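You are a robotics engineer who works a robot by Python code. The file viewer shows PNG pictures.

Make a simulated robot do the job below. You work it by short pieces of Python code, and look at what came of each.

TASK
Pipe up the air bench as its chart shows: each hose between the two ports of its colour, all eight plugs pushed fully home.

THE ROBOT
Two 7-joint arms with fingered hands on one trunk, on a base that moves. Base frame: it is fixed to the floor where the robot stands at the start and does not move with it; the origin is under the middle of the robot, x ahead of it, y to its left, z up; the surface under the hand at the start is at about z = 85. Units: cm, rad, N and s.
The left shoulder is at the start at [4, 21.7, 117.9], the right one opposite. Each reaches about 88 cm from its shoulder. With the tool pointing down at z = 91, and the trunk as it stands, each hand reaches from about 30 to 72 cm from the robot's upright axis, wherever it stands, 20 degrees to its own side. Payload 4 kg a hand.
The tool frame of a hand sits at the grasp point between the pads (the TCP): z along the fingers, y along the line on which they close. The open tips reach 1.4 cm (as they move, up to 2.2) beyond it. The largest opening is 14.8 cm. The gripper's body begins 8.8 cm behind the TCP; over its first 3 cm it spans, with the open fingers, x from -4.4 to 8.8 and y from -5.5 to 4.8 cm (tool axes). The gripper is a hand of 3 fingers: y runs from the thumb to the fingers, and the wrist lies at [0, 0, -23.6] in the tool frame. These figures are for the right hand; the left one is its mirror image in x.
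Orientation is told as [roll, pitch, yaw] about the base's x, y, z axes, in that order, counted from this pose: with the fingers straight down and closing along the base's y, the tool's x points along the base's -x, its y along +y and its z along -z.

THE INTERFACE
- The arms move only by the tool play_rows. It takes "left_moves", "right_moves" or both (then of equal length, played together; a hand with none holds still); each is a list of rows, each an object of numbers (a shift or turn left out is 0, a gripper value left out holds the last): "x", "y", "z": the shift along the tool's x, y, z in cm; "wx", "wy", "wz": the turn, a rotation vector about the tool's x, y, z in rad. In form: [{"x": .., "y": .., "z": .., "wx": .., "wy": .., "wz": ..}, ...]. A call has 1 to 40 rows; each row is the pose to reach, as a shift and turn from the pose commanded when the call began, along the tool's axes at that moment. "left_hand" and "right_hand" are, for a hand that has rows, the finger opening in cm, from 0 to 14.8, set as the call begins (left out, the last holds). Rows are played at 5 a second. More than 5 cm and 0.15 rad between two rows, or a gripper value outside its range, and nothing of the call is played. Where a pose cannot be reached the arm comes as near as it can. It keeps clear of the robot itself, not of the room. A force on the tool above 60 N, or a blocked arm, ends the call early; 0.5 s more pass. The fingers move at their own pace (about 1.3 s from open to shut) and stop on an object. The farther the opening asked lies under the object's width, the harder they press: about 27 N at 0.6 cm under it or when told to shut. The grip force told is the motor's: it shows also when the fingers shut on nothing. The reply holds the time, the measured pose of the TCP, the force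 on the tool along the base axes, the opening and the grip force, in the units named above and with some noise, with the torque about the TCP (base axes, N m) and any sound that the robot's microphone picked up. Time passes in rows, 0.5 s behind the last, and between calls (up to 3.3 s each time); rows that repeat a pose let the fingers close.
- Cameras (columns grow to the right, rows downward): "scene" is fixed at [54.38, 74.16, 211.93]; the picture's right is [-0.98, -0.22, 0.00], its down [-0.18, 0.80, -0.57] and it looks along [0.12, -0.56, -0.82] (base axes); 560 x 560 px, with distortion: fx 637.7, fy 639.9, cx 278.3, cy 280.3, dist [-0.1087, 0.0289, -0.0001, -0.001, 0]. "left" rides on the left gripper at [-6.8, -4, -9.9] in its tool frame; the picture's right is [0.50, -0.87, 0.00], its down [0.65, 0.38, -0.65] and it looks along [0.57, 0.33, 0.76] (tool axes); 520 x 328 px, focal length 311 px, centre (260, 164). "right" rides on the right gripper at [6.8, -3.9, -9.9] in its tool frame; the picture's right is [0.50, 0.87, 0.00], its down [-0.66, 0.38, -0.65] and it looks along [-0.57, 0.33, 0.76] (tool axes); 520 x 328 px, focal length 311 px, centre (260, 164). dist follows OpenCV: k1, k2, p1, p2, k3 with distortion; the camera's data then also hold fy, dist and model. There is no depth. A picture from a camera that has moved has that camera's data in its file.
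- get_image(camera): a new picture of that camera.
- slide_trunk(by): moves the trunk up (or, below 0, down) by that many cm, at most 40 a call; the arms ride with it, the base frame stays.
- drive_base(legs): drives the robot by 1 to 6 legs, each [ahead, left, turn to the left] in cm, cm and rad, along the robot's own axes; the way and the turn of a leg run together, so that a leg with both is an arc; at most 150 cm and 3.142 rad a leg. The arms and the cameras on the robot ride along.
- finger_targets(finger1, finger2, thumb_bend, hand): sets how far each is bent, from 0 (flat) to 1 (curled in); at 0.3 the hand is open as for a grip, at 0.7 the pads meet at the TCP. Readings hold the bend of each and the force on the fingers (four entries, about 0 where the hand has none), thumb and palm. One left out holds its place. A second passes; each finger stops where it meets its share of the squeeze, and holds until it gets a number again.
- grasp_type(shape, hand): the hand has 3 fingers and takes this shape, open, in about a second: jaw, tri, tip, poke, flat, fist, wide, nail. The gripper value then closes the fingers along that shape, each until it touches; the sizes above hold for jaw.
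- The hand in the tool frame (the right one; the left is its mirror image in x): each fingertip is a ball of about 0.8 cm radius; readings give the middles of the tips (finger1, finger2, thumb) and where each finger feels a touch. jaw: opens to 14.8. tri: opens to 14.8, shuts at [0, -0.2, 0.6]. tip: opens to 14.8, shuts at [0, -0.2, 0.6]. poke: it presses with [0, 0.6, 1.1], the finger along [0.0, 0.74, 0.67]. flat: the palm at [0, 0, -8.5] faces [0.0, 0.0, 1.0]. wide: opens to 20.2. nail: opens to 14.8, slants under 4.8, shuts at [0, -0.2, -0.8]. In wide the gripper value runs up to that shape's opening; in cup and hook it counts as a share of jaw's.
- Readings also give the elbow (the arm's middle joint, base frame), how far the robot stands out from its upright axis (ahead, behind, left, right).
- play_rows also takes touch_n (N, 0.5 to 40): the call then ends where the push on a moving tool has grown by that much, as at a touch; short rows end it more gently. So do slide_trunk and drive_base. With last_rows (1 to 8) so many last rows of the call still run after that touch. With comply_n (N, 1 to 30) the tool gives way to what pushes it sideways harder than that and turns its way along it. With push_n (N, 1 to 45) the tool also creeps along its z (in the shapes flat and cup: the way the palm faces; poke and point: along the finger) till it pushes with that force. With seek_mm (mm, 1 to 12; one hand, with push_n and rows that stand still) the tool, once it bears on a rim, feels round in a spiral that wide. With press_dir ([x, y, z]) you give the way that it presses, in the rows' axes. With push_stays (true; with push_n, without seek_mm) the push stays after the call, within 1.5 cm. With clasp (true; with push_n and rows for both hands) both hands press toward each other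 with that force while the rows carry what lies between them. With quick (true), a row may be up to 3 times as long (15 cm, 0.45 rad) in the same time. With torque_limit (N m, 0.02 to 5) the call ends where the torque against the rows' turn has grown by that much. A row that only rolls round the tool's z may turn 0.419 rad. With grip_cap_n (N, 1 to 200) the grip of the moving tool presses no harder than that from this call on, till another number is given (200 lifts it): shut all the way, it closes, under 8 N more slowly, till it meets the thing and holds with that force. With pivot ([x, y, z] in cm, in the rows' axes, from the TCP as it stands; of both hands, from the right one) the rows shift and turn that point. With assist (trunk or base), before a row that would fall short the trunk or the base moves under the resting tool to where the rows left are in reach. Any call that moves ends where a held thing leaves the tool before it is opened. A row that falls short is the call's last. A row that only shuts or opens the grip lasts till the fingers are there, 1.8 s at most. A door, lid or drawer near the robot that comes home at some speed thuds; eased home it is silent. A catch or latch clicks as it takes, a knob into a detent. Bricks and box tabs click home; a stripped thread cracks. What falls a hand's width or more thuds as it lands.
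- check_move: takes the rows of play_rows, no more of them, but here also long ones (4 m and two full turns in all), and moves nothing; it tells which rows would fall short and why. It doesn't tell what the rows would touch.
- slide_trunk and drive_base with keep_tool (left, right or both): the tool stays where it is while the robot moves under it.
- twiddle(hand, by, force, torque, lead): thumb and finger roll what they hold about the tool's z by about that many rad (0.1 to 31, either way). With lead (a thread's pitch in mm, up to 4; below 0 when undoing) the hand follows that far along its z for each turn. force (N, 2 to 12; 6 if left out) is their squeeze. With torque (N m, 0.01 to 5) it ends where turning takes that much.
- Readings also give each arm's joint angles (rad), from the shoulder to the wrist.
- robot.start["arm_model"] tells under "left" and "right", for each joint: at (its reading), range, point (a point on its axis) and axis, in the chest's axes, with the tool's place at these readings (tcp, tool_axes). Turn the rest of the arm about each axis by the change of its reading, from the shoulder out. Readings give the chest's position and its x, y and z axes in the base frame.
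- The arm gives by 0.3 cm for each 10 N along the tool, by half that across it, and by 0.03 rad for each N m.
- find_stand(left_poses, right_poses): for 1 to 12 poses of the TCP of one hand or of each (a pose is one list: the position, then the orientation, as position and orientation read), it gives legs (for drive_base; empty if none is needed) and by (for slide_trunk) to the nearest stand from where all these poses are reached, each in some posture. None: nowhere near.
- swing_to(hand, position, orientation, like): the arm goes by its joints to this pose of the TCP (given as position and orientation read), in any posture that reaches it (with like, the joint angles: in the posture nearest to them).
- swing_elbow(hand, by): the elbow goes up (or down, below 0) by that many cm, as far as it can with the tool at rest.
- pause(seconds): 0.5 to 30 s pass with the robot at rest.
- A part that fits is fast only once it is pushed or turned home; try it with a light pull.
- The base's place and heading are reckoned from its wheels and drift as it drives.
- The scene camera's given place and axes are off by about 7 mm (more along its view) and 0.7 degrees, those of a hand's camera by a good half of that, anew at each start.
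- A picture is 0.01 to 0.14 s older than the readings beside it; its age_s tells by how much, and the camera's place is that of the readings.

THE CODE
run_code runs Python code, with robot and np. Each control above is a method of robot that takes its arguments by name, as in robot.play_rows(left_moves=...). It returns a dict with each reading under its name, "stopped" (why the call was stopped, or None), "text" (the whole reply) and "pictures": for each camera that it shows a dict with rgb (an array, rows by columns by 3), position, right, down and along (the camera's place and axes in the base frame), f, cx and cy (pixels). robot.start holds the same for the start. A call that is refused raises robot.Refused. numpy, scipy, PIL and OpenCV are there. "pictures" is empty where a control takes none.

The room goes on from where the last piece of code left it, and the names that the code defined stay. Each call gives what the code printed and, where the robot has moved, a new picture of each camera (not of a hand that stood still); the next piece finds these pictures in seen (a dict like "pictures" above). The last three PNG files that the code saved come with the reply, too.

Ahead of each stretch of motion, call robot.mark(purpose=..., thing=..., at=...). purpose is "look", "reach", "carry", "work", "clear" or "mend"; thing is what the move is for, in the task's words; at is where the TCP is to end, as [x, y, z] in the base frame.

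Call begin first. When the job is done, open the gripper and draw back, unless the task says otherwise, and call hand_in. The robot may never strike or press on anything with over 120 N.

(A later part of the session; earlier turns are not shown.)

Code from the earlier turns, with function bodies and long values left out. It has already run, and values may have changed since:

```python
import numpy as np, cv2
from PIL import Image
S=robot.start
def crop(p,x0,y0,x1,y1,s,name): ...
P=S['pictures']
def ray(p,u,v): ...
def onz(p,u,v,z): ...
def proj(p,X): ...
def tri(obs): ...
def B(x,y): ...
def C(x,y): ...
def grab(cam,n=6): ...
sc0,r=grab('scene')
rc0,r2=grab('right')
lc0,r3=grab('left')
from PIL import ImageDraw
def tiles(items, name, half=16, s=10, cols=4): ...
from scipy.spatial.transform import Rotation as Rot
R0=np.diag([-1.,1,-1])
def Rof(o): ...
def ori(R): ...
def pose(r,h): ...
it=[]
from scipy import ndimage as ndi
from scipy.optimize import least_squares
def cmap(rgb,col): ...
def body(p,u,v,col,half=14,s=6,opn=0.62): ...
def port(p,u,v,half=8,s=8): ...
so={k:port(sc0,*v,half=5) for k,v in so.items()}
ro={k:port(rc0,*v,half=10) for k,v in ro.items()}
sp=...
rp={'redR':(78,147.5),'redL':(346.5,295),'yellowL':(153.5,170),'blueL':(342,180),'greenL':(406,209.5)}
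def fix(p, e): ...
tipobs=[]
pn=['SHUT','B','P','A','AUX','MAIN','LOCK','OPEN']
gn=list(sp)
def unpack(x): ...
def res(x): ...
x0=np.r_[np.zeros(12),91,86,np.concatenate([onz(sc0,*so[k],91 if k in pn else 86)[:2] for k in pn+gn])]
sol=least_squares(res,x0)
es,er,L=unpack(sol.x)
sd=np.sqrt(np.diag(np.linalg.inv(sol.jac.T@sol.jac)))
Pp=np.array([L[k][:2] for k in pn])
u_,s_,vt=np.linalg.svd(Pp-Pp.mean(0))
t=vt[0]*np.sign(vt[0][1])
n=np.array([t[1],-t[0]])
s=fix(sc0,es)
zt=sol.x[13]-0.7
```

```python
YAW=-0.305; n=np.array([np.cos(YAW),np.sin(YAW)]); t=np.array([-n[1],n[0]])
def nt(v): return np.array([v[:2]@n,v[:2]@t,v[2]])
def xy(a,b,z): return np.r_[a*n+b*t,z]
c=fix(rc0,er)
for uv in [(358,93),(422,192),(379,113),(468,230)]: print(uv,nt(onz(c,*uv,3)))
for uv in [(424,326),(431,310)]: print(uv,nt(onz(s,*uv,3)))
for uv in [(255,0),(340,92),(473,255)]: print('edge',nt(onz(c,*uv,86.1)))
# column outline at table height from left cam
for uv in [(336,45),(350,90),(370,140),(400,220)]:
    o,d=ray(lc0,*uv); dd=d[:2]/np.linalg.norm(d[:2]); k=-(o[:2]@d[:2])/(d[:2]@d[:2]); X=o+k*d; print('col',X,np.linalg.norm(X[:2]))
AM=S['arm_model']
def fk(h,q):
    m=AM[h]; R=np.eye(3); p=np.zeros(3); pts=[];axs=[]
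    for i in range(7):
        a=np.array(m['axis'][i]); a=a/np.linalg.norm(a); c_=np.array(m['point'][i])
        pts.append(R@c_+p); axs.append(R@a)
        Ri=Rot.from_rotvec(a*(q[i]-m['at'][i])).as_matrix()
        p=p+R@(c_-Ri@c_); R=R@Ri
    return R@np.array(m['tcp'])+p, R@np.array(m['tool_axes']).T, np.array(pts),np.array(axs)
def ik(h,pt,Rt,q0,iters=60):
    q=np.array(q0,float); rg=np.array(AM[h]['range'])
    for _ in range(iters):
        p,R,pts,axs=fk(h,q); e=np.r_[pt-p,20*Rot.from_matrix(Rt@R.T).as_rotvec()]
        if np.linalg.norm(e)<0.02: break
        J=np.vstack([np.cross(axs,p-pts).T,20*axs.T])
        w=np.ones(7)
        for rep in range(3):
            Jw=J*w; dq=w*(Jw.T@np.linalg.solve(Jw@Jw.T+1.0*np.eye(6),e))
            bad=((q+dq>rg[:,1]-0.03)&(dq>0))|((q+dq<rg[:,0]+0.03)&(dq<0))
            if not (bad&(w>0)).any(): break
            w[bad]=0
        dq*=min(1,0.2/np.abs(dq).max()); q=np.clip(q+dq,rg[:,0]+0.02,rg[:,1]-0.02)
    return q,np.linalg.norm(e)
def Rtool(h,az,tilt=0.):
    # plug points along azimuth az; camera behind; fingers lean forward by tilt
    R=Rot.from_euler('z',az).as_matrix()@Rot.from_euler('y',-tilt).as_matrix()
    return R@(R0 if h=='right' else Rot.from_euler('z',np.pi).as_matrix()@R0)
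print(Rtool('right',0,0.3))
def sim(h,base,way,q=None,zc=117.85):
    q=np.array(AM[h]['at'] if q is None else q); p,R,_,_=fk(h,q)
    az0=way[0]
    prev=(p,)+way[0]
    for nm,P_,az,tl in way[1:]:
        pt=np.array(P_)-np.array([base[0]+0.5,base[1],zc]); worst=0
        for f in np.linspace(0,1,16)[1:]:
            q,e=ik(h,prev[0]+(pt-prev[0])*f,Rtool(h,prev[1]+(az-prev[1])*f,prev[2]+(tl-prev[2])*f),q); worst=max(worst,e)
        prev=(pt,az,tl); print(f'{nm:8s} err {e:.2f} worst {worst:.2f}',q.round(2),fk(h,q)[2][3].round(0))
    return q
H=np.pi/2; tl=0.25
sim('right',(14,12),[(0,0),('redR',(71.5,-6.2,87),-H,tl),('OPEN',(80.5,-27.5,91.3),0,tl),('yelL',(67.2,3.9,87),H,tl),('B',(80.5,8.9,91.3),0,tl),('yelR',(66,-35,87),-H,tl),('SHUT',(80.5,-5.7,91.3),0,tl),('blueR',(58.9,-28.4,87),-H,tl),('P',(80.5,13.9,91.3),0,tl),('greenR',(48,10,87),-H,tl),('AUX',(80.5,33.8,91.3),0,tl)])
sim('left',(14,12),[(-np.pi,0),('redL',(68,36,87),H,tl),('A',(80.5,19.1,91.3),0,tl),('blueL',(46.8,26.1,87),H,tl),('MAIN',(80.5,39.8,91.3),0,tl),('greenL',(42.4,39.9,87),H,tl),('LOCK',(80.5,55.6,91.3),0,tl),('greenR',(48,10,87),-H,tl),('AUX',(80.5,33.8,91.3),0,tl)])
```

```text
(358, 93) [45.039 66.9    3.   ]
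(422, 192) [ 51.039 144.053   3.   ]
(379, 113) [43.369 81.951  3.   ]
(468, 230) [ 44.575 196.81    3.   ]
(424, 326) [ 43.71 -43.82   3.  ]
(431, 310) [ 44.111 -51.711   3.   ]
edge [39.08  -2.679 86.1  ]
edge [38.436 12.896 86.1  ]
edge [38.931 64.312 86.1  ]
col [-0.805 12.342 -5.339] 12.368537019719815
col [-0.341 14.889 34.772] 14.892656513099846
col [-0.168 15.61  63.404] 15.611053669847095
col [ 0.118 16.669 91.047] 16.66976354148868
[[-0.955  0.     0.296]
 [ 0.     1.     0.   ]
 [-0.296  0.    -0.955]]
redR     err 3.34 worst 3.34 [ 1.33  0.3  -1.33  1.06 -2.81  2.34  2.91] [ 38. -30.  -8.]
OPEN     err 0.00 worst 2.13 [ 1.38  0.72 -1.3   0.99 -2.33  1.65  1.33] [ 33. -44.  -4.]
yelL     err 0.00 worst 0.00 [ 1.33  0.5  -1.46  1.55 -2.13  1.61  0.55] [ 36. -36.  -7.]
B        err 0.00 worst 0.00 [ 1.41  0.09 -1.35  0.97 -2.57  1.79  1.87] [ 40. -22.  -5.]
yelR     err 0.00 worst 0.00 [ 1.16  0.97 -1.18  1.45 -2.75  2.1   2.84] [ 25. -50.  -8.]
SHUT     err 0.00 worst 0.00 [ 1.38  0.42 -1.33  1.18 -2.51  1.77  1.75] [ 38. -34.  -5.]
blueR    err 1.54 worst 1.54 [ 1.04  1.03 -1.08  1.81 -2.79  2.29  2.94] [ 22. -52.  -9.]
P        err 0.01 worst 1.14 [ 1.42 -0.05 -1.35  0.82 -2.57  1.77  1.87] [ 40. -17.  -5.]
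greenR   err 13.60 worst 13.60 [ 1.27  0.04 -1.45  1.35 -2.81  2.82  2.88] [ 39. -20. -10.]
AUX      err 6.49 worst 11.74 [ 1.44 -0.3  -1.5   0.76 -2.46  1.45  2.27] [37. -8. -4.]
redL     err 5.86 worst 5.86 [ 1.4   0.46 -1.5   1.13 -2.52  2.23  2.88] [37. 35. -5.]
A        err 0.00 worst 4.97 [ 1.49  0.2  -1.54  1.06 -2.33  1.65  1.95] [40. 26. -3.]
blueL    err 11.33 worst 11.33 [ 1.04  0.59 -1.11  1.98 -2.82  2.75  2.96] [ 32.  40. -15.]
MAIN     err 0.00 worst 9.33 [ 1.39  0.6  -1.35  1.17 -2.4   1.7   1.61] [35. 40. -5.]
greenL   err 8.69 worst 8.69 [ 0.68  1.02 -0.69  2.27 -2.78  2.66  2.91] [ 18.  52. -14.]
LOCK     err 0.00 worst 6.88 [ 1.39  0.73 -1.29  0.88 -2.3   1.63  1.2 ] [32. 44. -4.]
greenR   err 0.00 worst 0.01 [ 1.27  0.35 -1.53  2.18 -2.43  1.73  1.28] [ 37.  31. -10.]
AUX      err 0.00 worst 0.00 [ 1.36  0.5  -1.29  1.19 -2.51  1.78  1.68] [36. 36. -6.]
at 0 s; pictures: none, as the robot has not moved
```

```python
def ikm(h,pt,Rt,q0,iters=80):
    rg=np.array(AM[h]['range'])
    def f(q):
        p,R,_,_=fk(h,q)
        m=np.minimum(q-rg[:,0],rg[:,1]-q)
        return np.r_[10*(pt-p),200*Rot.from_matrix(Rt@R.T).as_rotvec(),np.exp(-m*3)]
    r=least_squares(f,np.clip(q0,rg[:,0]+.01,rg[:,1]-.01),bounds=(rg[:,0],rg[:,1]),max_nfev=iters)
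    q=r.x; m=np.minimum(q-rg[:,0],rg[:,1]-q); return q,np.linalg.norm(r.fun[:6])/10,m.min()
def tab(h,base,zc,tl,L_):
    o=[]
    for nm,P_,az in L_:
        sg=1 if h=='left' else -1
        q0=np.array([1.4,0.5,-1.35,1.3,-2.4,1.8,1.7+sg*az*0.7])
        q,e,m=ikm(h,np.array(P_)-np.array([base[0]+0.5,base[1],zc]),Rtool(h,az,tl),q0)
        o.append(f'{nm}:{m:.2f}'+(f'(!{e:.1f})' if e>0.1 else ''))
    print(h,base,zc,tl,' '.join(o))
LR=[('redR',(71.5,-6.2,87),-H),('OPEN',(80.5,-27.5,91.3),0),('yelL',(67.2,3.9,87),H),('B',(80.5,8.9,91.3),0),('yelR',(66,-35,87),-H),('SHUT',(80.5,-5.7,91.3),0),('blueR',(58.9,-28.4,87),-H),('P',(80.5,13.9,91.3),0)]
LL=[('redL',(68,36,87),H),('A',(80.5,19.1,91.3),0),('blueL',(46.8,26.1,87),H),('MAIN',(80.5,39.8,91.3),0),('greenL',(42.4,39.9,87),H),('LOCK',(80.5,55.6,91.3),0),('greenR',(48,10,87),-H),('AUX',(80.5,33.8,91.3),0)]
for zc in (118,125,132):
  for tl in (0,0.25):
    tab('right',(15,12),zc,tl,LR); tab('left',(15,12),zc,tl,LL)
```

```text
right (15, 12) 118 0 redR:0.00(!1.0) OPEN:0.39 yelL:0.77 B:0.27 yelR:0.26 SHUT:0.67 blueR:0.11 P:0.12(!0.9)
left (15, 12) 118 0 redL:0.00(!0.6) A:0.42 blueL:0.00(!8.4) MAIN:0.74 greenL:0.00(!3.5) LOCK:0.16(!0.5) greenR:0.42 AUX:0.75
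right (15, 12) 118 0.25 redR:0.00(!2.3) OPEN:0.85 yelL:0.89 B:0.52 yelR:0.11 SHUT:0.77 blueR:0.00(!0.4) P:0.39
left (15, 12) 118 0.25 redL:0.00(!2.4) A:0.62 blueL:0.00(!10.6) MAIN:0.79 greenL:0.00(!6.9) LOCK:0.88 greenR:0.30 AUX:0.77
right (15, 12) 125 0 redR:0.00(!1.5) OPEN:0.16(!0.2) yelL:0.74 B:0.16(!0.3) yelR:0.24 SHUT:0.64 blueR:0.08 P:0.12(!1.4)
left (15, 12) 125 0 redL:0.00(!1.1) A:0.37 blueL:0.00(!8.7) MAIN:0.65 greenL:0.00(!4.3) LOCK:0.16(!1.0) greenR:0.50 AUX:0.69
right (15, 12) 125 0.25 redR:0.00(!3.0) OPEN:0.87 yelL:0.85 B:0.50 yelR:0.07 SHUT:0.74 blueR:0.00(!1.4) P:0.36
left (15, 12) 125 0.25 redL:0.00(!3.2) A:0.60 blueL:0.00(!11.4) MAIN:0.78 greenL:0.00(!8.0) LOCK:0.85 greenR:0.39 AUX:0.75
right (15, 12) 132 0 redR:0.00(!1.5) OPEN:0.16(!1.2) yelL:0.70 B:0.16(!1.3) yelR:0.24 SHUT:0.42 blueR:0.07 P:0.13(!2.3)
left (15, 12) 132 0 redL:0.00(!1.3) A:0.16(!0.6) blueL:0.00(!8.6) MAIN:0.38 greenL:0.00(!4.6) LOCK:0.16(!2.0) greenR:0.46 AUX:0.45
right (15, 12) 132 0.25 redR:0.00(!3.2) OPEN:0.81 yelL:0.83 B:0.44 yelR:0.04 SHUT:0.73 blueR:0.00(!2.1) P:0.29
left (15, 12) 132 0.25 redL:0.00(!3.6) A:0.55 blueL:0.00(!11.7) MAIN:0.79 greenL:0.00(!8.6) LOCK:0.67 greenR:0.38 AUX:0.75
at 0 s; pictures: none, as the robot has not moved
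```

```python
def tab2(h,base,zc,tl,L_,spin=0.,br=1,show=False):
    o=[]; sg=1 if h=='left' else -1
    for nm,P_,az in L_:
        best=None
        Rt=Rtool(h,az,tl)@Rot.from_euler('z',sg*spin).as_matrix()
        for q5 in ((-2.4,) if br>0 else (-1.,0.5)):
          for q7 in (-2.2,0,2.2):
            q0=np.array([1.4,0.5,-1.35,1.3,q5,1.8*br,q7])
            q,e,m=ikm(h,np.array(P_)-np.array([base[0]+0.5,base[1],zc]),Rt,q0,40)
            if q[5]*br>0 and (best is None or m-e>best[2]-best[1]): best=(q,e,m)
        q,e,m=best
        o.append(f'{nm}:{m:.2f}'+(f'(!{e:.1f})' if e>0.1 else '')+(str(q.round(1))+'\n' if show else f'[q7 {q[6]:.1f}]'))
    print(h,base,zc,tl,spin,br,' '.join(o))
tab2('right',(15,12),118,0.2,LR,0,-1,True); tab2('left',(15,12),118,0.2,LL,0,-1,True)
tab2('right',(15,12),118,0.2,LR,np.pi/3,1); tab2('left',(15,12),118,0.2,LL,np.pi/3,1)
```

```text
right (15, 12) 118 0.2 0 -1 redR:0.81[ 1.4  0.4 -1.5  1.4  2.  -2.1  1.6]
 OPEN:0.95[ 1.3  0.7 -1.2  1.   1.8 -1.8 -0.8]
 yelL:0.89[ 1.4  0.5 -1.5  1.6  2.  -1.6 -1.6]
 B:0.50[ 1.5  0.1 -1.5  1.   1.8 -1.7 -0.2]
 yelR:0.95[ 1.3  1.  -1.4  1.5  1.9 -1.9  1.1]
 SHUT:0.83[ 1.5  0.4 -1.5  1.2  1.9 -1.7 -0.3]
 blueR:0.62[ 1.3  1.1 -1.5  1.9  1.9 -2.   1.4]
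 P:0.36[ 1.5 -0.  -1.6  0.8  1.9 -1.7 -0.2]

left (15, 12) 118 0.2 0 -1 redL:0.79[ 1.4  0.6 -1.5  1.6  2.  -2.1  1.7]
 A:0.60[ 1.5  0.2 -1.5  1.1  1.9 -1.7 -0.2]
 blueL:0.16[ 1.6  0.5 -1.9  2.3  2.  -1.9  2.5]
 MAIN:0.98[ 1.5  0.6 -1.5  1.2  1.9 -1.6 -0.5]
 greenL:0.00(!1.4)[ 1.5  1.  -1.9  2.5  1.9 -1.9  2.2]
 LOCK:0.83[ 1.3  0.7 -1.1  0.9  1.8 -1.8 -0.9]
 greenR:0.32[ 1.3  0.3 -1.6  2.2  1.8 -1.8 -0.7]
 AUX:0.91[ 1.5  0.5 -1.5  1.2  1.9 -1.7 -0.4]

right (15, 12) 118 0.2 1.0471975511965976 1 redR:0.54[q7 2.5] OPEN:0.83[q7 0.3] yelL:0.85[q7 -0.4] B:0.50[q7 0.9] yelR:0.61[q7 2.1] SHUT:0.80[q7 0.9] blueR:0.52[q7 2.4] P:0.35[q7 0.9]
left (15, 12) 118 0.2 1.0471975511965976 1 redL:0.49[q7 2.5] A:0.60[q7 0.9] blueL:0.16[q7 -2.7] MAIN:0.75[q7 0.6] greenL:0.00(!1.4)[q7 -2.9] LOCK:0.83[q7 0.2] greenR:0.32[q7 0.5] AUX:0.80[q7 0.8]
at 0 s; pictures: none, as the robot has not moved
```

```python
zc_=sol.x[13]
def dirs(p,a,b):
    A=nt(onz(p,*a,zc_));Bq=nt(onz(p,*b,zc_)); d=Bq-A; return np.degrees(np.arctan2(d[1],d[0])).round(1),np.linalg.norm(d).round(2)
def D(x,y): return (x/3-0.5+1/6,y/3-0.5+1/6)
print('redR',dirs(c,D(279,469),D(174,411)),'body',dirs(c,D(263,460),D(206,428)),'nip',dirs(c,D(206,428),D(174,411)))
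print('yelL',dirs(c,D(423,485),D(508,541)),'body',dirs(c,D(438,495),D(484,526)))
print('blueL',dirs(c,D(993,522),D(1067,564)))
print('greenL',dirs(c,D(1198,606),D(1243,654)))
q0=np.array(AM['right']['at']); q1,e,m=ikm('right',np.array([71.5-15.5,-6.2-12,100-117.85]),Rtool('right',-H,0.2),np.array([1.4,0.4,-1.5,1.4,2,-2.1,1.6])); print(q1,e,m)
p0=fk('right',q0)[0];p1=fk('right',q1)[0]
for f in np.linspace(0,1,9):
    p=fk('right',q0+(q1-q0)*f)[0]; d=p1-p0; k=np.clip((p-p0)@d/(d@d),0,1); print(p.round(0),np.linalg.norm(p-p0-k*d).round(1))
L2=[('redL',(68,36,87),H),('A',(80.5,19.1,91.3),0),('blueL',(46.8,26.1,87),H),('MAIN',(80.5,39.8,91.3),0),('greenL',(42.4,39.9,87),H),('LOCK',(80.5,55.6,91.3),0),('greenR',(48,10,87),-H),('AUX',(80.5,33.8,91.3),0)]
for br in (1,-1):
    tab2('right',(14,54),118,0.25,L2,0,br); tab2('right',(14,54),126,0.25,L2,0,br)
tab2('right',(15,20),118,0.25,LR,0,1)
```

```text
redR (np.float64(-86.6), np.float64(5.16)) body (np.float64(-87.2), np.float64(2.83)) nip (np.float64(-85.1), np.float64(1.5))
yelL (np.float64(89.3), np.float64(5.31)) body (np.float64(88.4), np.float64(2.89))
blueL (np.float64(102.4), np.float64(5.54))
greenL (np.float64(90.0), np.float64(5.87))
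[ 1.749  0.435 -1.721  1.398  2.339 -2.087  1.652] 0.0001035826163527378 0.5237016044562233
[ 34. -15.  -4.] 0.0
[31. -6. -2.] 9.6
[30.  3.  5.] 20.5
[37. 10. 14.] 30.2
[51. 10. 18.] 36.8
[65.  5. 11.] 36.5
[70. -3. -2.] 25.9
[ 65. -12. -13.] 12.0
[ 56. -18. -18.] 0.0
right (14, 54) 118 0.25 0 1 redL:0.93[q7 0.4] A:0.72[q7 1.5] blueL:0.20[q7 0.6] MAIN:0.76[q7 2.0] greenL:0.00(!0.7)[q7 0.9] LOCK:0.37[q7 2.0] greenR:0.24[q7 -2.8] AUX:0.70[q7 1.9]
right (14, 54) 126 0.25 0 1 redL:0.90[q7 0.4] A:0.75[q7 1.6] blueL:0.31[q7 0.6] MAIN:0.68[q7 2.0] greenL:0.09[q7 1.3] LOCK:0.33[q7 2.0] greenR:0.34[q7 -2.6] AUX:0.73[q7 1.9]
right (14, 54) 118 0.25 0 -1 redL:0.82[q7 -1.8] A:1.05[q7 -0.7] blueL:0.20[q7 -1.7] MAIN:0.77[q7 -0.3] greenL:0.00(!0.7)[q7 -1.1] LOCK:0.37[q7 -0.2] greenR:0.31[q7 1.5] AUX:0.88[q7 -0.4]
right (14, 54) 126 0.25 0 -1 redL:0.98[q7 -2.0] A:0.97[q7 -0.8] blueL:0.31[q7 -1.8] MAIN:0.74[q7 -0.3] greenL:0.09[q7 -1.1] LOCK:0.33[q7 -0.3] greenR:0.41[q7 1.4] AUX:0.85[q7 -0.4]
right (15, 20) 118 0.25 0 1 redR:0.28[q7 -2.7] OPEN:0.75[q7 1.2] yelL:0.89[q7 0.5] B:0.71[q7 2.1] yelR:0.23[q7 2.8] SHUT:0.73[q7 1.8] blueR:0.08[q7 -2.9] P:0.60[q7 2.1]
at 0 s; pictures: none, as the robot has not moved
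```

```python
def Rz(a): return Rot.from_euler('z',a).as_matrix()
def tab3(h,base,zc,tl,L_,roll=0.):
    o=[]; sg=1 if h=='left' else -1
    for nm,P_,az in L_:
        q0=np.array([1.4,0.5,-1.35,1.3,-2.4,1.8,1.7+sg*az*0.7])
        Rb=Rz(-base[2]); pt=Rb@(np.array(P_)-np.array([base[0],base[1],zc]))-np.array([.5,0,0])
        Rt=Rb@Rz(az)@Rot.from_euler('x',roll).as_matrix()@Rtool(h,0,tl)
        q,e,m=ikm(h,pt,Rt,q0)
        o.append(f'{nm}:{m:.2f}'+(f'(!{e:.1f})' if e>0.1 else ''))
    print(h,base,zc,tl,' '.join(o))
d2r=np.pi/180
LR=[('redR',(71.5,-6.2,87),-86*d2r),('OPEN',(80.5,-27.5,91.3),0),('yelL',(67.2,3.9,87),H),('B',(80.5,8.9,91.3),0),('yelR',(66,-35,87),-H),('SHUT',(80.5,-5.7,91.3),0),('redL',(68,36,87),H),('A',(80.5,19.1,91.3),0),('blueR',(58.9,-28.4,87),-72*d2r),('P',(80.5,13.9,91.3),0)]
for b in [(15,20,0),(15,25,0),(15,25,0.25),(15,30,0.25),(15,30,0.5)]:
    for zc in (108,118):
        tab3('right',b,zc,0.25,LR)
print('blueR',dirs(s,(404.0,191.5),(406.6,176.8)),'yelR',dirs(s,(400.5,144.5),(408,133.5)),'redL',dirs(s,(194,442.5),(181.5,464.7)))
```

```text
right (15, 20, 0) 108 0.25 redR:0.03 OPEN:0.76 yelL:0.85 B:0.71 yelR:0.31 SHUT:0.82 redL:0.29 A:0.46 blueR:0.31 P:0.60
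right (15, 20, 0) 118 0.25 redR:0.00(!0.4) OPEN:0.78 yelL:0.89 B:0.71 yelR:0.23 SHUT:0.79 redL:0.28 A:0.46 blueR:0.22 P:0.60
right (15, 25, 0) 108 0.25 redR:0.08 OPEN:0.44 yelL:0.87 B:0.81 yelR:0.41 SHUT:0.82 redL:0.43 A:0.59 blueR:0.41 P:0.71
right (15, 25, 0) 118 0.25 redR:0.00 OPEN:0.47 yelL:0.90 B:0.76 yelR:0.32 SHUT:0.80 redL:0.42 A:0.59 blueR:0.30 P:0.71
right (15, 25, 0.25) 108 0.25 redR:0.04 OPEN:0.79 yelL:0.64 B:0.74 yelR:0.38 SHUT:0.73 redL:0.78 A:0.75 blueR:0.40 P:0.74
right (15, 25, 0.25) 118 0.25 redR:0.00(!0.3) OPEN:0.90 yelL:0.68 B:0.68 yelR:0.30 SHUT:0.73 redL:0.77 A:0.67 blueR:0.21 P:0.68
right (15, 30, 0.25) 108 0.25 redR:0.10 OPEN:0.58 yelL:0.69 B:0.73 yelR:0.43 SHUT:0.73 redL:0.85 A:0.74 blueR:0.49 P:0.74
right (15, 30, 0.25) 118 0.25 redR:0.02 OPEN:0.60 yelL:0.72 B:0.69 yelR:0.41 SHUT:0.75 redL:0.85 A:0.68 blueR:0.33 P:0.68
right (15, 30, 0.5) 108 0.25 redR:0.10 OPEN:0.57 yelL:0.54 B:0.61 yelR:0.52 SHUT:0.57 redL:0.61 A:0.64 blueR:0.41 P:0.63
right (15, 30, 0.5) 118 0.25 redR:0.02 OPEN:0.81 yelL:0.57 B:0.61 yelR:0.40 SHUT:0.72 redL:0.64 A:0.59 blueR:0.42 P:0.59
blueR (np.float64(-74.0), np.float64(5.38)) yelR (np.float64(-90.8), np.float64(5.14)) redL (np.float64(94.7), np.float64(5.1))
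at 0 s; pictures: none, as the robot has not moved
```

```python
def leg_to(r,n0,t0,hd):
    x,y,th=r['robot x, y, heading']; d=Rz(-th)[:2,:2]@(xy(n0,t0,0)[:2]-np.array([x,y])); a=YAW+hd-th
    V=np.eye(2) if abs(a)<1e-4 else np.array([[np.sin(a)/a,-(1-np.cos(a))/a],[(1-np.cos(a))/a,np.sin(a)/a]])
    l=np.linalg.solve(V,d); return [round(float(l[0]),2),round(float(l[1]),2),round(float(a),4)]
lg=leg_to(S,14.5,28,0.2); print(lg)
robot.mark(purpose='reach',thing='red hose, right plug',at=[66.4,-27.4,87.0])
r=robot.drive_base(legs=[lg]); print(r['text'])
```

```text
[20.91, 23.81, -0.101]
time_s: 3.0
left_position: [76.12, 37.18, 122.79]
left_orientation: [0.001, -0.001, -0.107]
left_wrist_force: [0.9, 0.4, 0.4]
left_wrist_torque: [0.0, 0.0, 0.02]
left_finger_gap: 14.81
left_grasp_force: 0.0
left_shape: jaw
left_bend: [0.3, 0.3, 0.3]
left_finger forces: [0.1, 0.0, 0.0, 0.0, 0.0, 0.0]
left_fingertips: [[-7.08, 4.11, 0.61], [7.12, 4.1, 0.63], [0.02, -8.24, 0.64]]
left_joint angles: [2.292, 0.485, -1.922, 1.269, -1.765, 2.217, -1.625]
left_elbow: [55.86, 55.69, 139.41]
right_position: [55.66, 4.51, 113.88]
right_orientation: [0.003, 0.001, -0.107]
right_wrist_force: [-0.7, 0.0, 0.6]
right_wrist_torque: [0.02, 0.01, 0.01]
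right_finger_gap: 14.78
right_grasp_force: 0.1
right_shape: jaw
right_bend: [0.3, 0.3, 0.3]
right_finger forces: [0.0, 0.1, 0.0, 0.0, 0.1, 0.1]
right_fingertips: [[7.06, 4.08, 0.61], [-7.07, 4.15, 0.6], [-0.01, -8.24, 0.51]]
right_joint angles: [1.883, 0.635, -1.234, 2.131, -1.943, 2.356, 2.306]
right_elbow: [50.87, -21.43, 128.5]
trunk travel left (down, up): [-35.0, 15.6]
robot x, y, heading: [22.38, 23.01, -0.106]
stands out: [61.6, 27.6, 44.0, 48.3]
chest position: [22.59, 22.86, 117.86]
chest axes: [[0.9943, -0.1061, -0.0039], [0.1061, 0.9944, 0.0004], [0.0038, -0.0008, 1.0]]
at 3 s; pictures: scene, right, left
```

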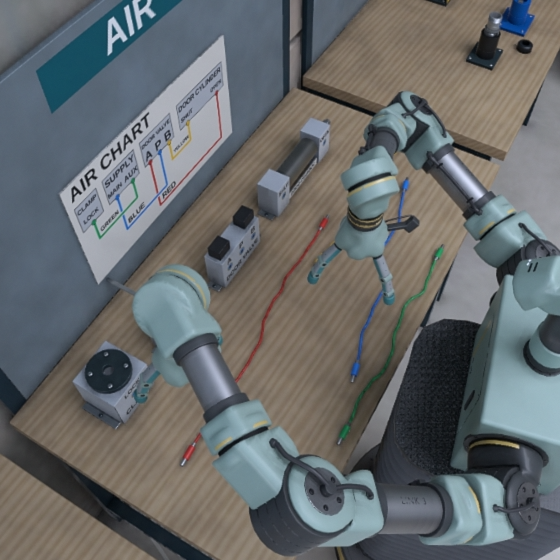

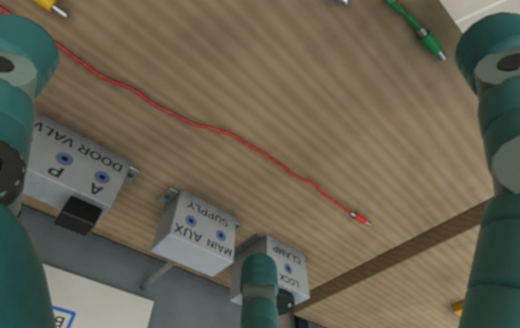

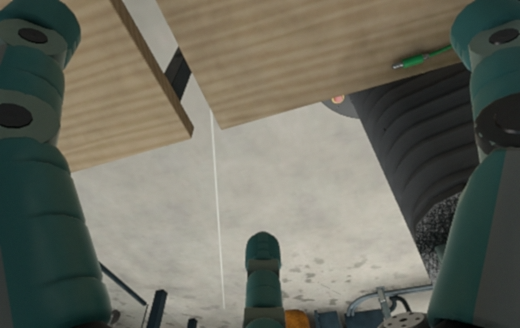

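```python
last=r
rc1,_=grab('right'); sc1,_=grab('scene')
c=fix(rc1,er); o1={}
for k in ['P','A','AUX','MAIN','LOCK']: o1[k]=port(rc1,*proj(c,L[k]),half=10)
for k in ['redL','greenL']: o1[k]=body(rc1,*proj(c,L[k]),k[:-1],half=22)
it=[(rc1,*v,k) for k,v in o1.items()]
p,R=pose(r,'right')
for tp in r['right_fingertips'][:2]:
    uv=proj(s,p+R@np.array(tp)); it.append((sc1,*uv,'tip'))
p,R=pose(r,'left'); it.append((sc1,*proj(s,p+R@np.array(r['left_fingertips'][0])),'ltip'))
tiles(it,'a.png',half=16,s=8,cols=5)
for k,v in o1.items(): print(k,v,v-proj(c,L[k]))
def row(p0,Rc,p,R):
    d=Rc.T@(np.array(p)-p0); w=Rot.from_matrix(Rc.T@R).as_rotvec()
    return dict(zip(['x','y','z','wx','wy','wz'],[round(float(a),4) for a in np.r_[d,w]]))
def RT(az,tl,roll=0.): return Rz(YAW+az)@Rot.from_euler('x',roll).as_matrix()@Rtool('right',0,tl)
p,R=pose(r,'right')
for tl in (0,0.25):
  for az in (-87,-80):
    rows=[row(p,R,xy(71.5,-6.2,z),RT(az*d2r,tl)) for z in (95,87.3)]
    print(tl,az,robot.check_move(right_moves=rows)['text'])
```

```text
P [ 64.076 158.314] [1.887 0.667]
A [101.692 176.787] [1.371 0.478]
AUX [190.35  220.413] [ 0.162 -0.005]
MAIN [220.245 235.181] [-0.239  0.047]
LOCK [287.64  268.295] [0.056 0.276]
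redL [360.475 218.521] [0.508 0.222]
greenL [431.853  43.563] [-0.692  1.728]
0 -87 every row is in reach
right fingertips at the last pose, as now bent (base frame): [[72.0, -21.6, 86.8], [68.4, -35.3, 86.8], [58.3, -25.4, 86.8]]
0 -80 every row is in reach
right fingertips at the last pose, as now bent (base frame): [[71.2, -20.9, 86.8], [69.4, -35.0, 86.8], [58.1, -26.4, 86.8]]
0.25 -87 every row is in reach
right fingertips at the last pose, as now bent (base frame): [[71.9, -22.0, 85.1], [68.4, -35.3, 88.6], [58.3, -25.5, 86.8]]
0.25 -80 every row is in reach
right fingertips at the last pose, as now bent (base frame): [[71.2, -21.3, 85.1], [69.4, -34.9, 88.6], [58.1, -26.5, 86.8]]
at 3 s; pictures: scene, a.png
```

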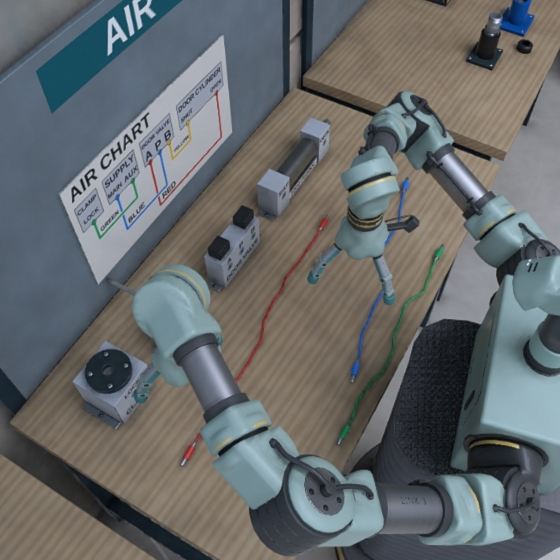

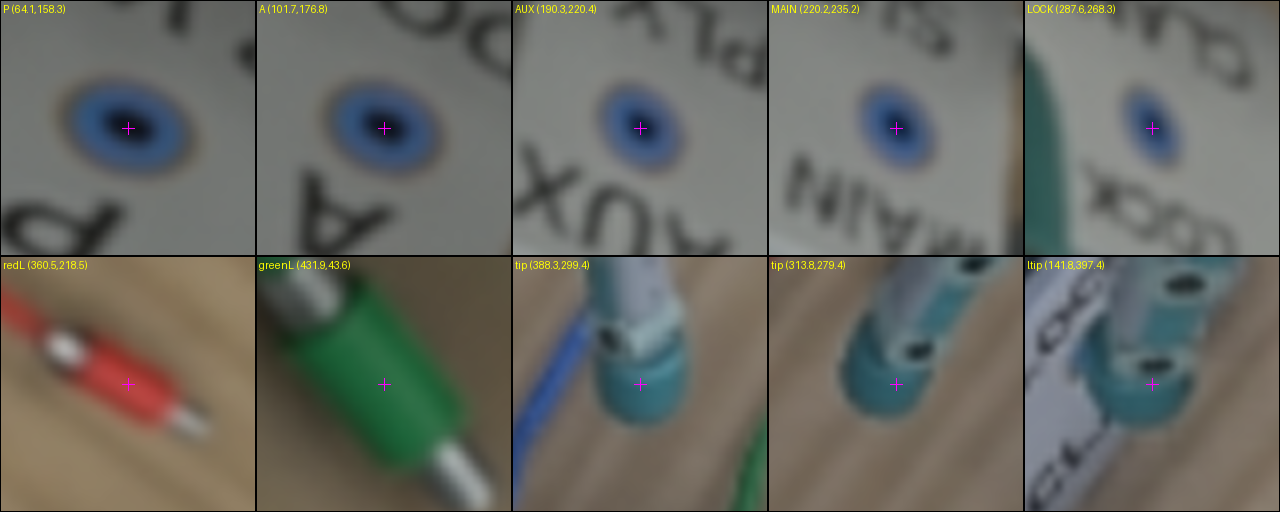

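```python
from scipy.spatial.transform import Slerp
def plan(p0,R0_,wps,v=3.6,w=0.13,blend=3.0,ease=True):
    ps=[np.array(p0,float)]+[np.array(a,float) for a,b in wps]; Rs=[R0_]+[b for a,b in wps]
    # dense path in "row time"
    P_=[ps[0]];Q=[Rs[0]];T=[0.]
    for i in range(1,len(ps)):
        rv=Rot.from_matrix(Rs[i-1].T@Rs[i]).as_rotvec(); d=max(np.linalg.norm(ps[i]-ps[i-1])/v,np.linalg.norm(rv)/w,1e-3)
        m=max(2,int(d*10))
        for f in np.linspace(0,1,m+1)[1:]:
            P_.append(ps[i-1]+(ps[i]-ps[i-1])*f); Q.append(Rs[i-1]@Rot.from_rotvec(rv*f).as_matrix()); T.append(T[-1]+d/m)
    P_=np.array(P_);T=np.array(T); sl=Slerp(T,Rot.from_matrix(Q)); tot=T[-1]
    ramp=min(2.0,np.sqrt(tot)) if ease else 0.
    N=max(1,int(np.ceil(tot+ramp))); tt=np.linspace(0,N,20*N+1); rp=max(ramp,1e-6)
    vel=np.clip(np.minimum(tt,N-tt)/rp,1e-6,1); cum=np.r_[0,np.cumsum((vel[1:]+vel[:-1])/2)]; cum*=tot/cum[-1]
    out=[]
    for k in range(1,N+1):
        s_=min(cum[20*k],tot); hw=min(blend/v,s_,tot-s_); ss=np.clip(s_+np.linspace(-hw,hw,9),0,tot)
        pp=np.array([np.interp(ss,T,P_[:,j]).mean() for j in range(3)]); out.append((pp,sl(ss).mean().as_matrix()))
    return out
CMD={'right':pose(last,'right'),'left':pose(last,'left')}
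def brief(r,h='right'):
    p,R=pose(r,h)
    print('t',r['time_s'],'stopped',r['stopped'],'| nt',nt(p).round(2),'ori',(ori(Rz(-YAW)@R)/d2r).round(1),'F(nt)',nt(np.array(r[h+'_wrist_force'])).round(1),'T',nt(np.array(r[h+'_wrist_torque'])).round(2))
    print('  gap',r[h+'_finger_gap'],'grip',r[h+'_grasp_force'],'bend',r[h+'_bend'],'ff',r[h+'_finger forces'],'tips',r[h+'_fingertips'],'q',np.round(r[h+'_joint angles'],2),'elbow',nt(np.array(r[h+'_elbow'])).round(0),'chest z',r['chest position'][2])
    std=('time_s','left_','right_position','right_orientation','right_wrist_force:','right_wrist_torque','right_finger_gap','right_grasp','right_shape','right_bend','right_finger forces','right_fingertips','right_joint','right_elbow','trunk','robot x','stands','chest')
    for l in r['text'].split('\n'):
        if not l.startswith(std): print('  >',l)
def go(wps,h='right',v=3.6,w=0.13,blend=3.0,ease=True,hold=0,check=False,**kw):
    global last
    p0,Rc=CMD[h]; pl=plan(p0,Rc,wps,v,w,blend,ease); rows=[row(p0,Rc,a,b) for a,b in pl]; rows+= [rows[-1]]*hold
    if check: print(len(rows),robot.check_move(**{h+'_moves':rows[:40]})['text']); return
    r=robot.play_rows(**{h+'_moves':rows},**kw); last=r
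    CMD[h]=pl[-1] if (r['stopped'] is None and not any(k in kw for k in ('push_n','comply_n'))) else pose(r,h)
    brief(r,h); return r
W1=[(xy(69.5,-3.5,99),RT(-80*d2r,0.2))]
go(W1,check=True)
robot.mark(purpose='reach',thing='red hose, right plug',at=list(xy(71.5,-6.2,87.3)))
r=go(W1,right_hand=4.5)
```

```text
15 every row is in reach
right fingertips at the last pose, as now bent (base frame): [[70.1, -18.0, 97.1], [68.3, -31.8, 99.9], [57.0, -23.3, 98.5]]
t 7.1 stopped None | nt [69.5  -3.52 98.93] ori [ -0.4 -11.6 -79.8] F(nt) [ 0.4 -0.6  0.8] T [-0.03 -0.04  0.  ]
  gap 4.5 grip 0.0 bend [0.58, 0.58, 0.58] ff [0.0, 0.1, 0.0, 0.0, 0.1, 0.0] tips [[2.6, 1.44, 0.62], [-2.63, 1.48, 0.62], [0.02, -3.12, 0.58]] q [ 1.6   1.07 -1.47  1.74 -2.53  2.3   2.97] elbow [ 48. -18. 119.] chest z 117.75
  > right joints allow a turn about the tool's z of: [0.175, -6.283]
at 7 s; pictures: scene, right
```

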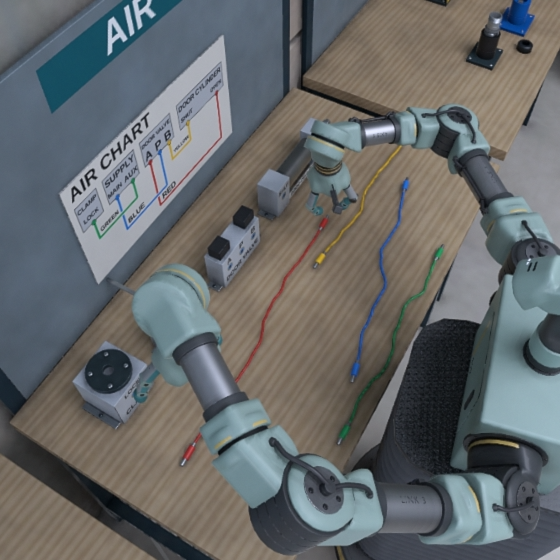

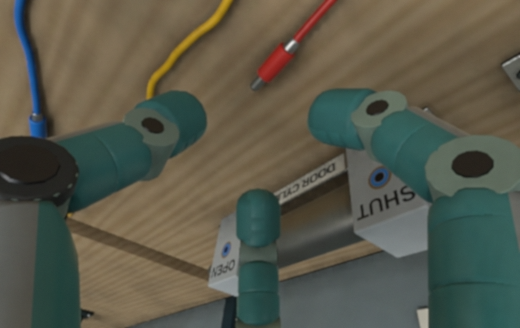

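```python
rc2,_=grab('right'); sc2,_=grab('scene'); r2=last
crop(rc2,0,0,520,328,3,'c.png'); crop(sc2,250,100,400,250,7,'b.png')
p,R=pose(last,'right')
def totool(pic,r,h='right'):
    p,R=pose(r,h); q=dict(pic); q['position']=R.T@(pic['position']-p)
    for k in ('right','down','along'): q[k]=R.T@pic[k]
    return q
ct0=totool(rc2,last); print({k:ct0[k] for k in ('position','right','down','along')})
ct=fix(ct0,er)
for tp in last['right_fingertips']: print(proj(ct,tp),proj(ct0,tp))
def onplane(c,uv,nrm,d):
    o,dr=ray(c,*uv); return o+dr*(d-o@nrm)/(dr@nrm)
for off in (0.7,0.9):
    for uv in [(153,125),(28,167)]:
        X=onplane(ct,uv,np.array([1.,0,0]),off); print('thumb r,z',-X[1],X[2])
    e=np.array([np.cos(np.pi/6),.5,0]); nn=np.array([.5,-np.cos(np.pi/6),0])
    for uv in [(377,107),(472,163)]:
        X=onplane(ct,uv,nn,off); print('f1 r,z',X@e,X[2])
```

```text
{'position': array([  6.906,  -4.037, -10.052]), 'right': array([ 0.501,  0.865, -0.002]), 'down': array([-0.655,  0.378, -0.654]), 'along': array([-0.565,  0.329,  0.756])}
[325.217 106.553] [324.876 111.074]
[257.304 191.9  ] [259.588 191.493]
[184.916 106.779] [191.976 110.614]
thumb r,z 3.8560016712138574 -2.0753480821782198
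thumb r,z 5.659507017961828 -4.918827171516898
f1 r,z 4.457536984043715 -1.6494014004533808
f1 r,z 5.503983559209455 -4.788712016396125
thumb r,z 3.8512887133683362 -2.333770293835281
thumb r,z 5.592938041793136 -5.079724696059038
f1 r,z 4.43470416059273 -1.9245682478540749
f1 r,z 5.4449793257726125 -4.955365640038371
at 7 s; pictures: c.png, b.png
```

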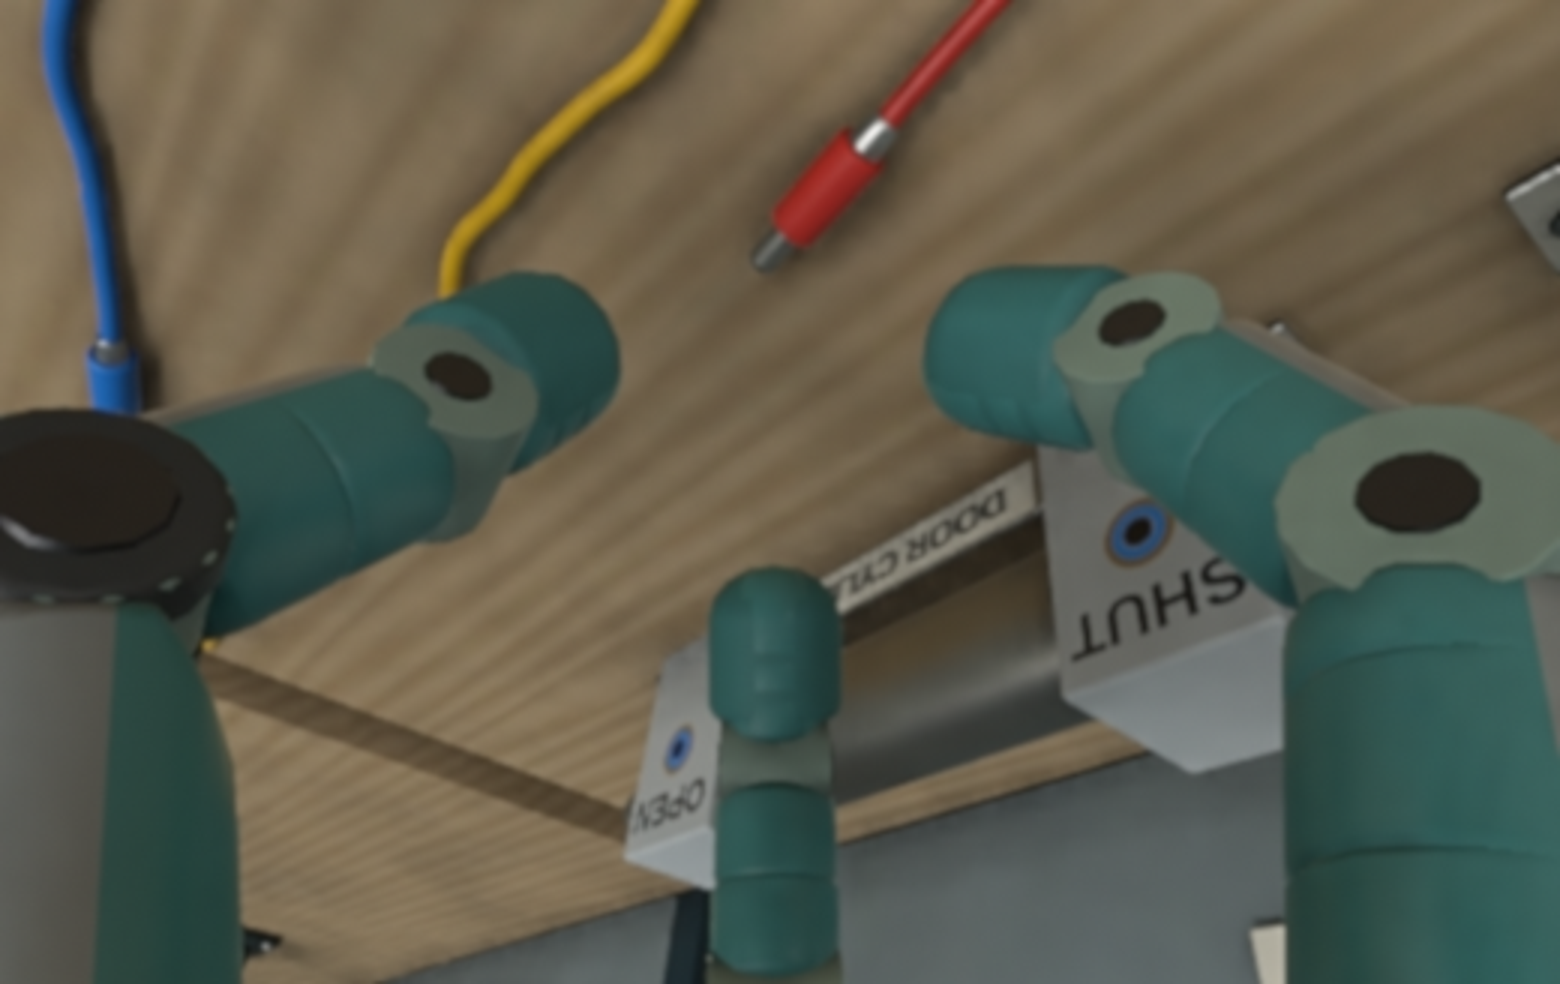

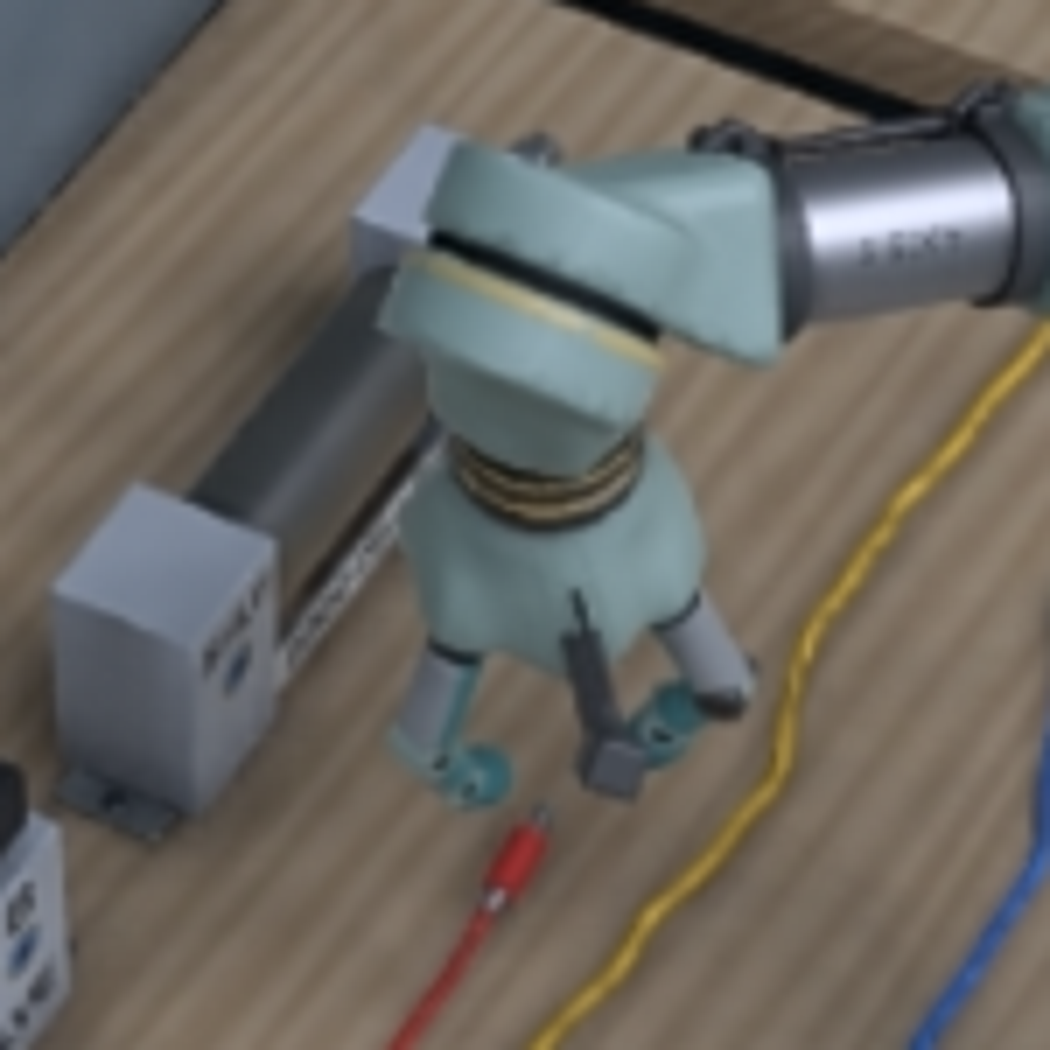

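```python
# nominal mount of right camera in the tool frame
m0=totool(P['right'],S); m1=totool(rc1,robot.start) if False else None
Am=np.array([[0.5,0.866,0],[-0.655,0.378,-0.654],[-0.566,0.327,0.757]]); U,_,Vt=np.linalg.svd(Am); Am=U@Vt
print(m0['position'],m0['right'],m0['down'],m0['along'])
MOUNT=dict(position=np.array([6.8,-3.93,-9.9]),right=Am[0],down=Am[1],along=Am[2],f=rc2['f'],cx=260.,cy=164.)
def toolpose(pic):
    A=np.array([pic['right'],pic['down'],pic['along']]); U,_,Vt=np.linalg.svd(A); A=U@Vt
    R=A.T@Am; return np.array(pic['position'])-R@MOUNT['position'],R
for pc,rr in ((rc0,S),(rc2,r2)): print(toolpose(pc)[0],rr['right_position'],ori(toolpose(pc)[1]),rr['right_orientation'])
print([robot.get_image(camera='right')['pictures']['right']['position'] for i in range(3)], nt(toolpose(rc2)[0]), nt(CMD['right'][0]))
o2={'SHUT':port(rc2,379,177,half=16),'OPEN':port(rc2,226,249.5,half=11),'redR':body(rc2,275.5,63,'red',half=32,s=4)}
it=[(rc2,*v,k) for k,v in o2.items()]
tiles(it,'a.png',half=30,s=6,cols=3)
tiles([(rc2,177,119,'th'),(rc2,258,210,'f2'),(rc2,337,118,'f1'),(rc0,20,55,'th'),(rc0,259,271,'f2'),(rc0,495,53,'f1'),(lc0,40,20,'f1'),(lc0,262,250,'f2'),(lc0,490,20,'th')],'b.png',half=50,s=4,cols=3)
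```

```text
[ 6.736 -3.807 -9.908] [0.499 0.866 0.002] [-0.655  0.379 -0.654] [-0.567  0.325  0.757]
[ 35.368 -14.632 113.768] [35.29, -14.73, 113.76] [ 0.001  0.001 -0.002] [0.003, 0.002, -0.001]
[ 65.166 -24.078  99.061] [65.23, -24.23, 98.93] [-0.006 -0.202 -1.697] [-0.007, -0.202, -1.698]
[array([ 62.41, -15.01, 107.42]), array([ 62.41, -15.01, 107.42]), array([ 62.41, -15.01, 107.42])] [69.389 -3.398 99.061] [69.5 -3.5 99. ]
at 7 s; pictures: a.png, b.png
```

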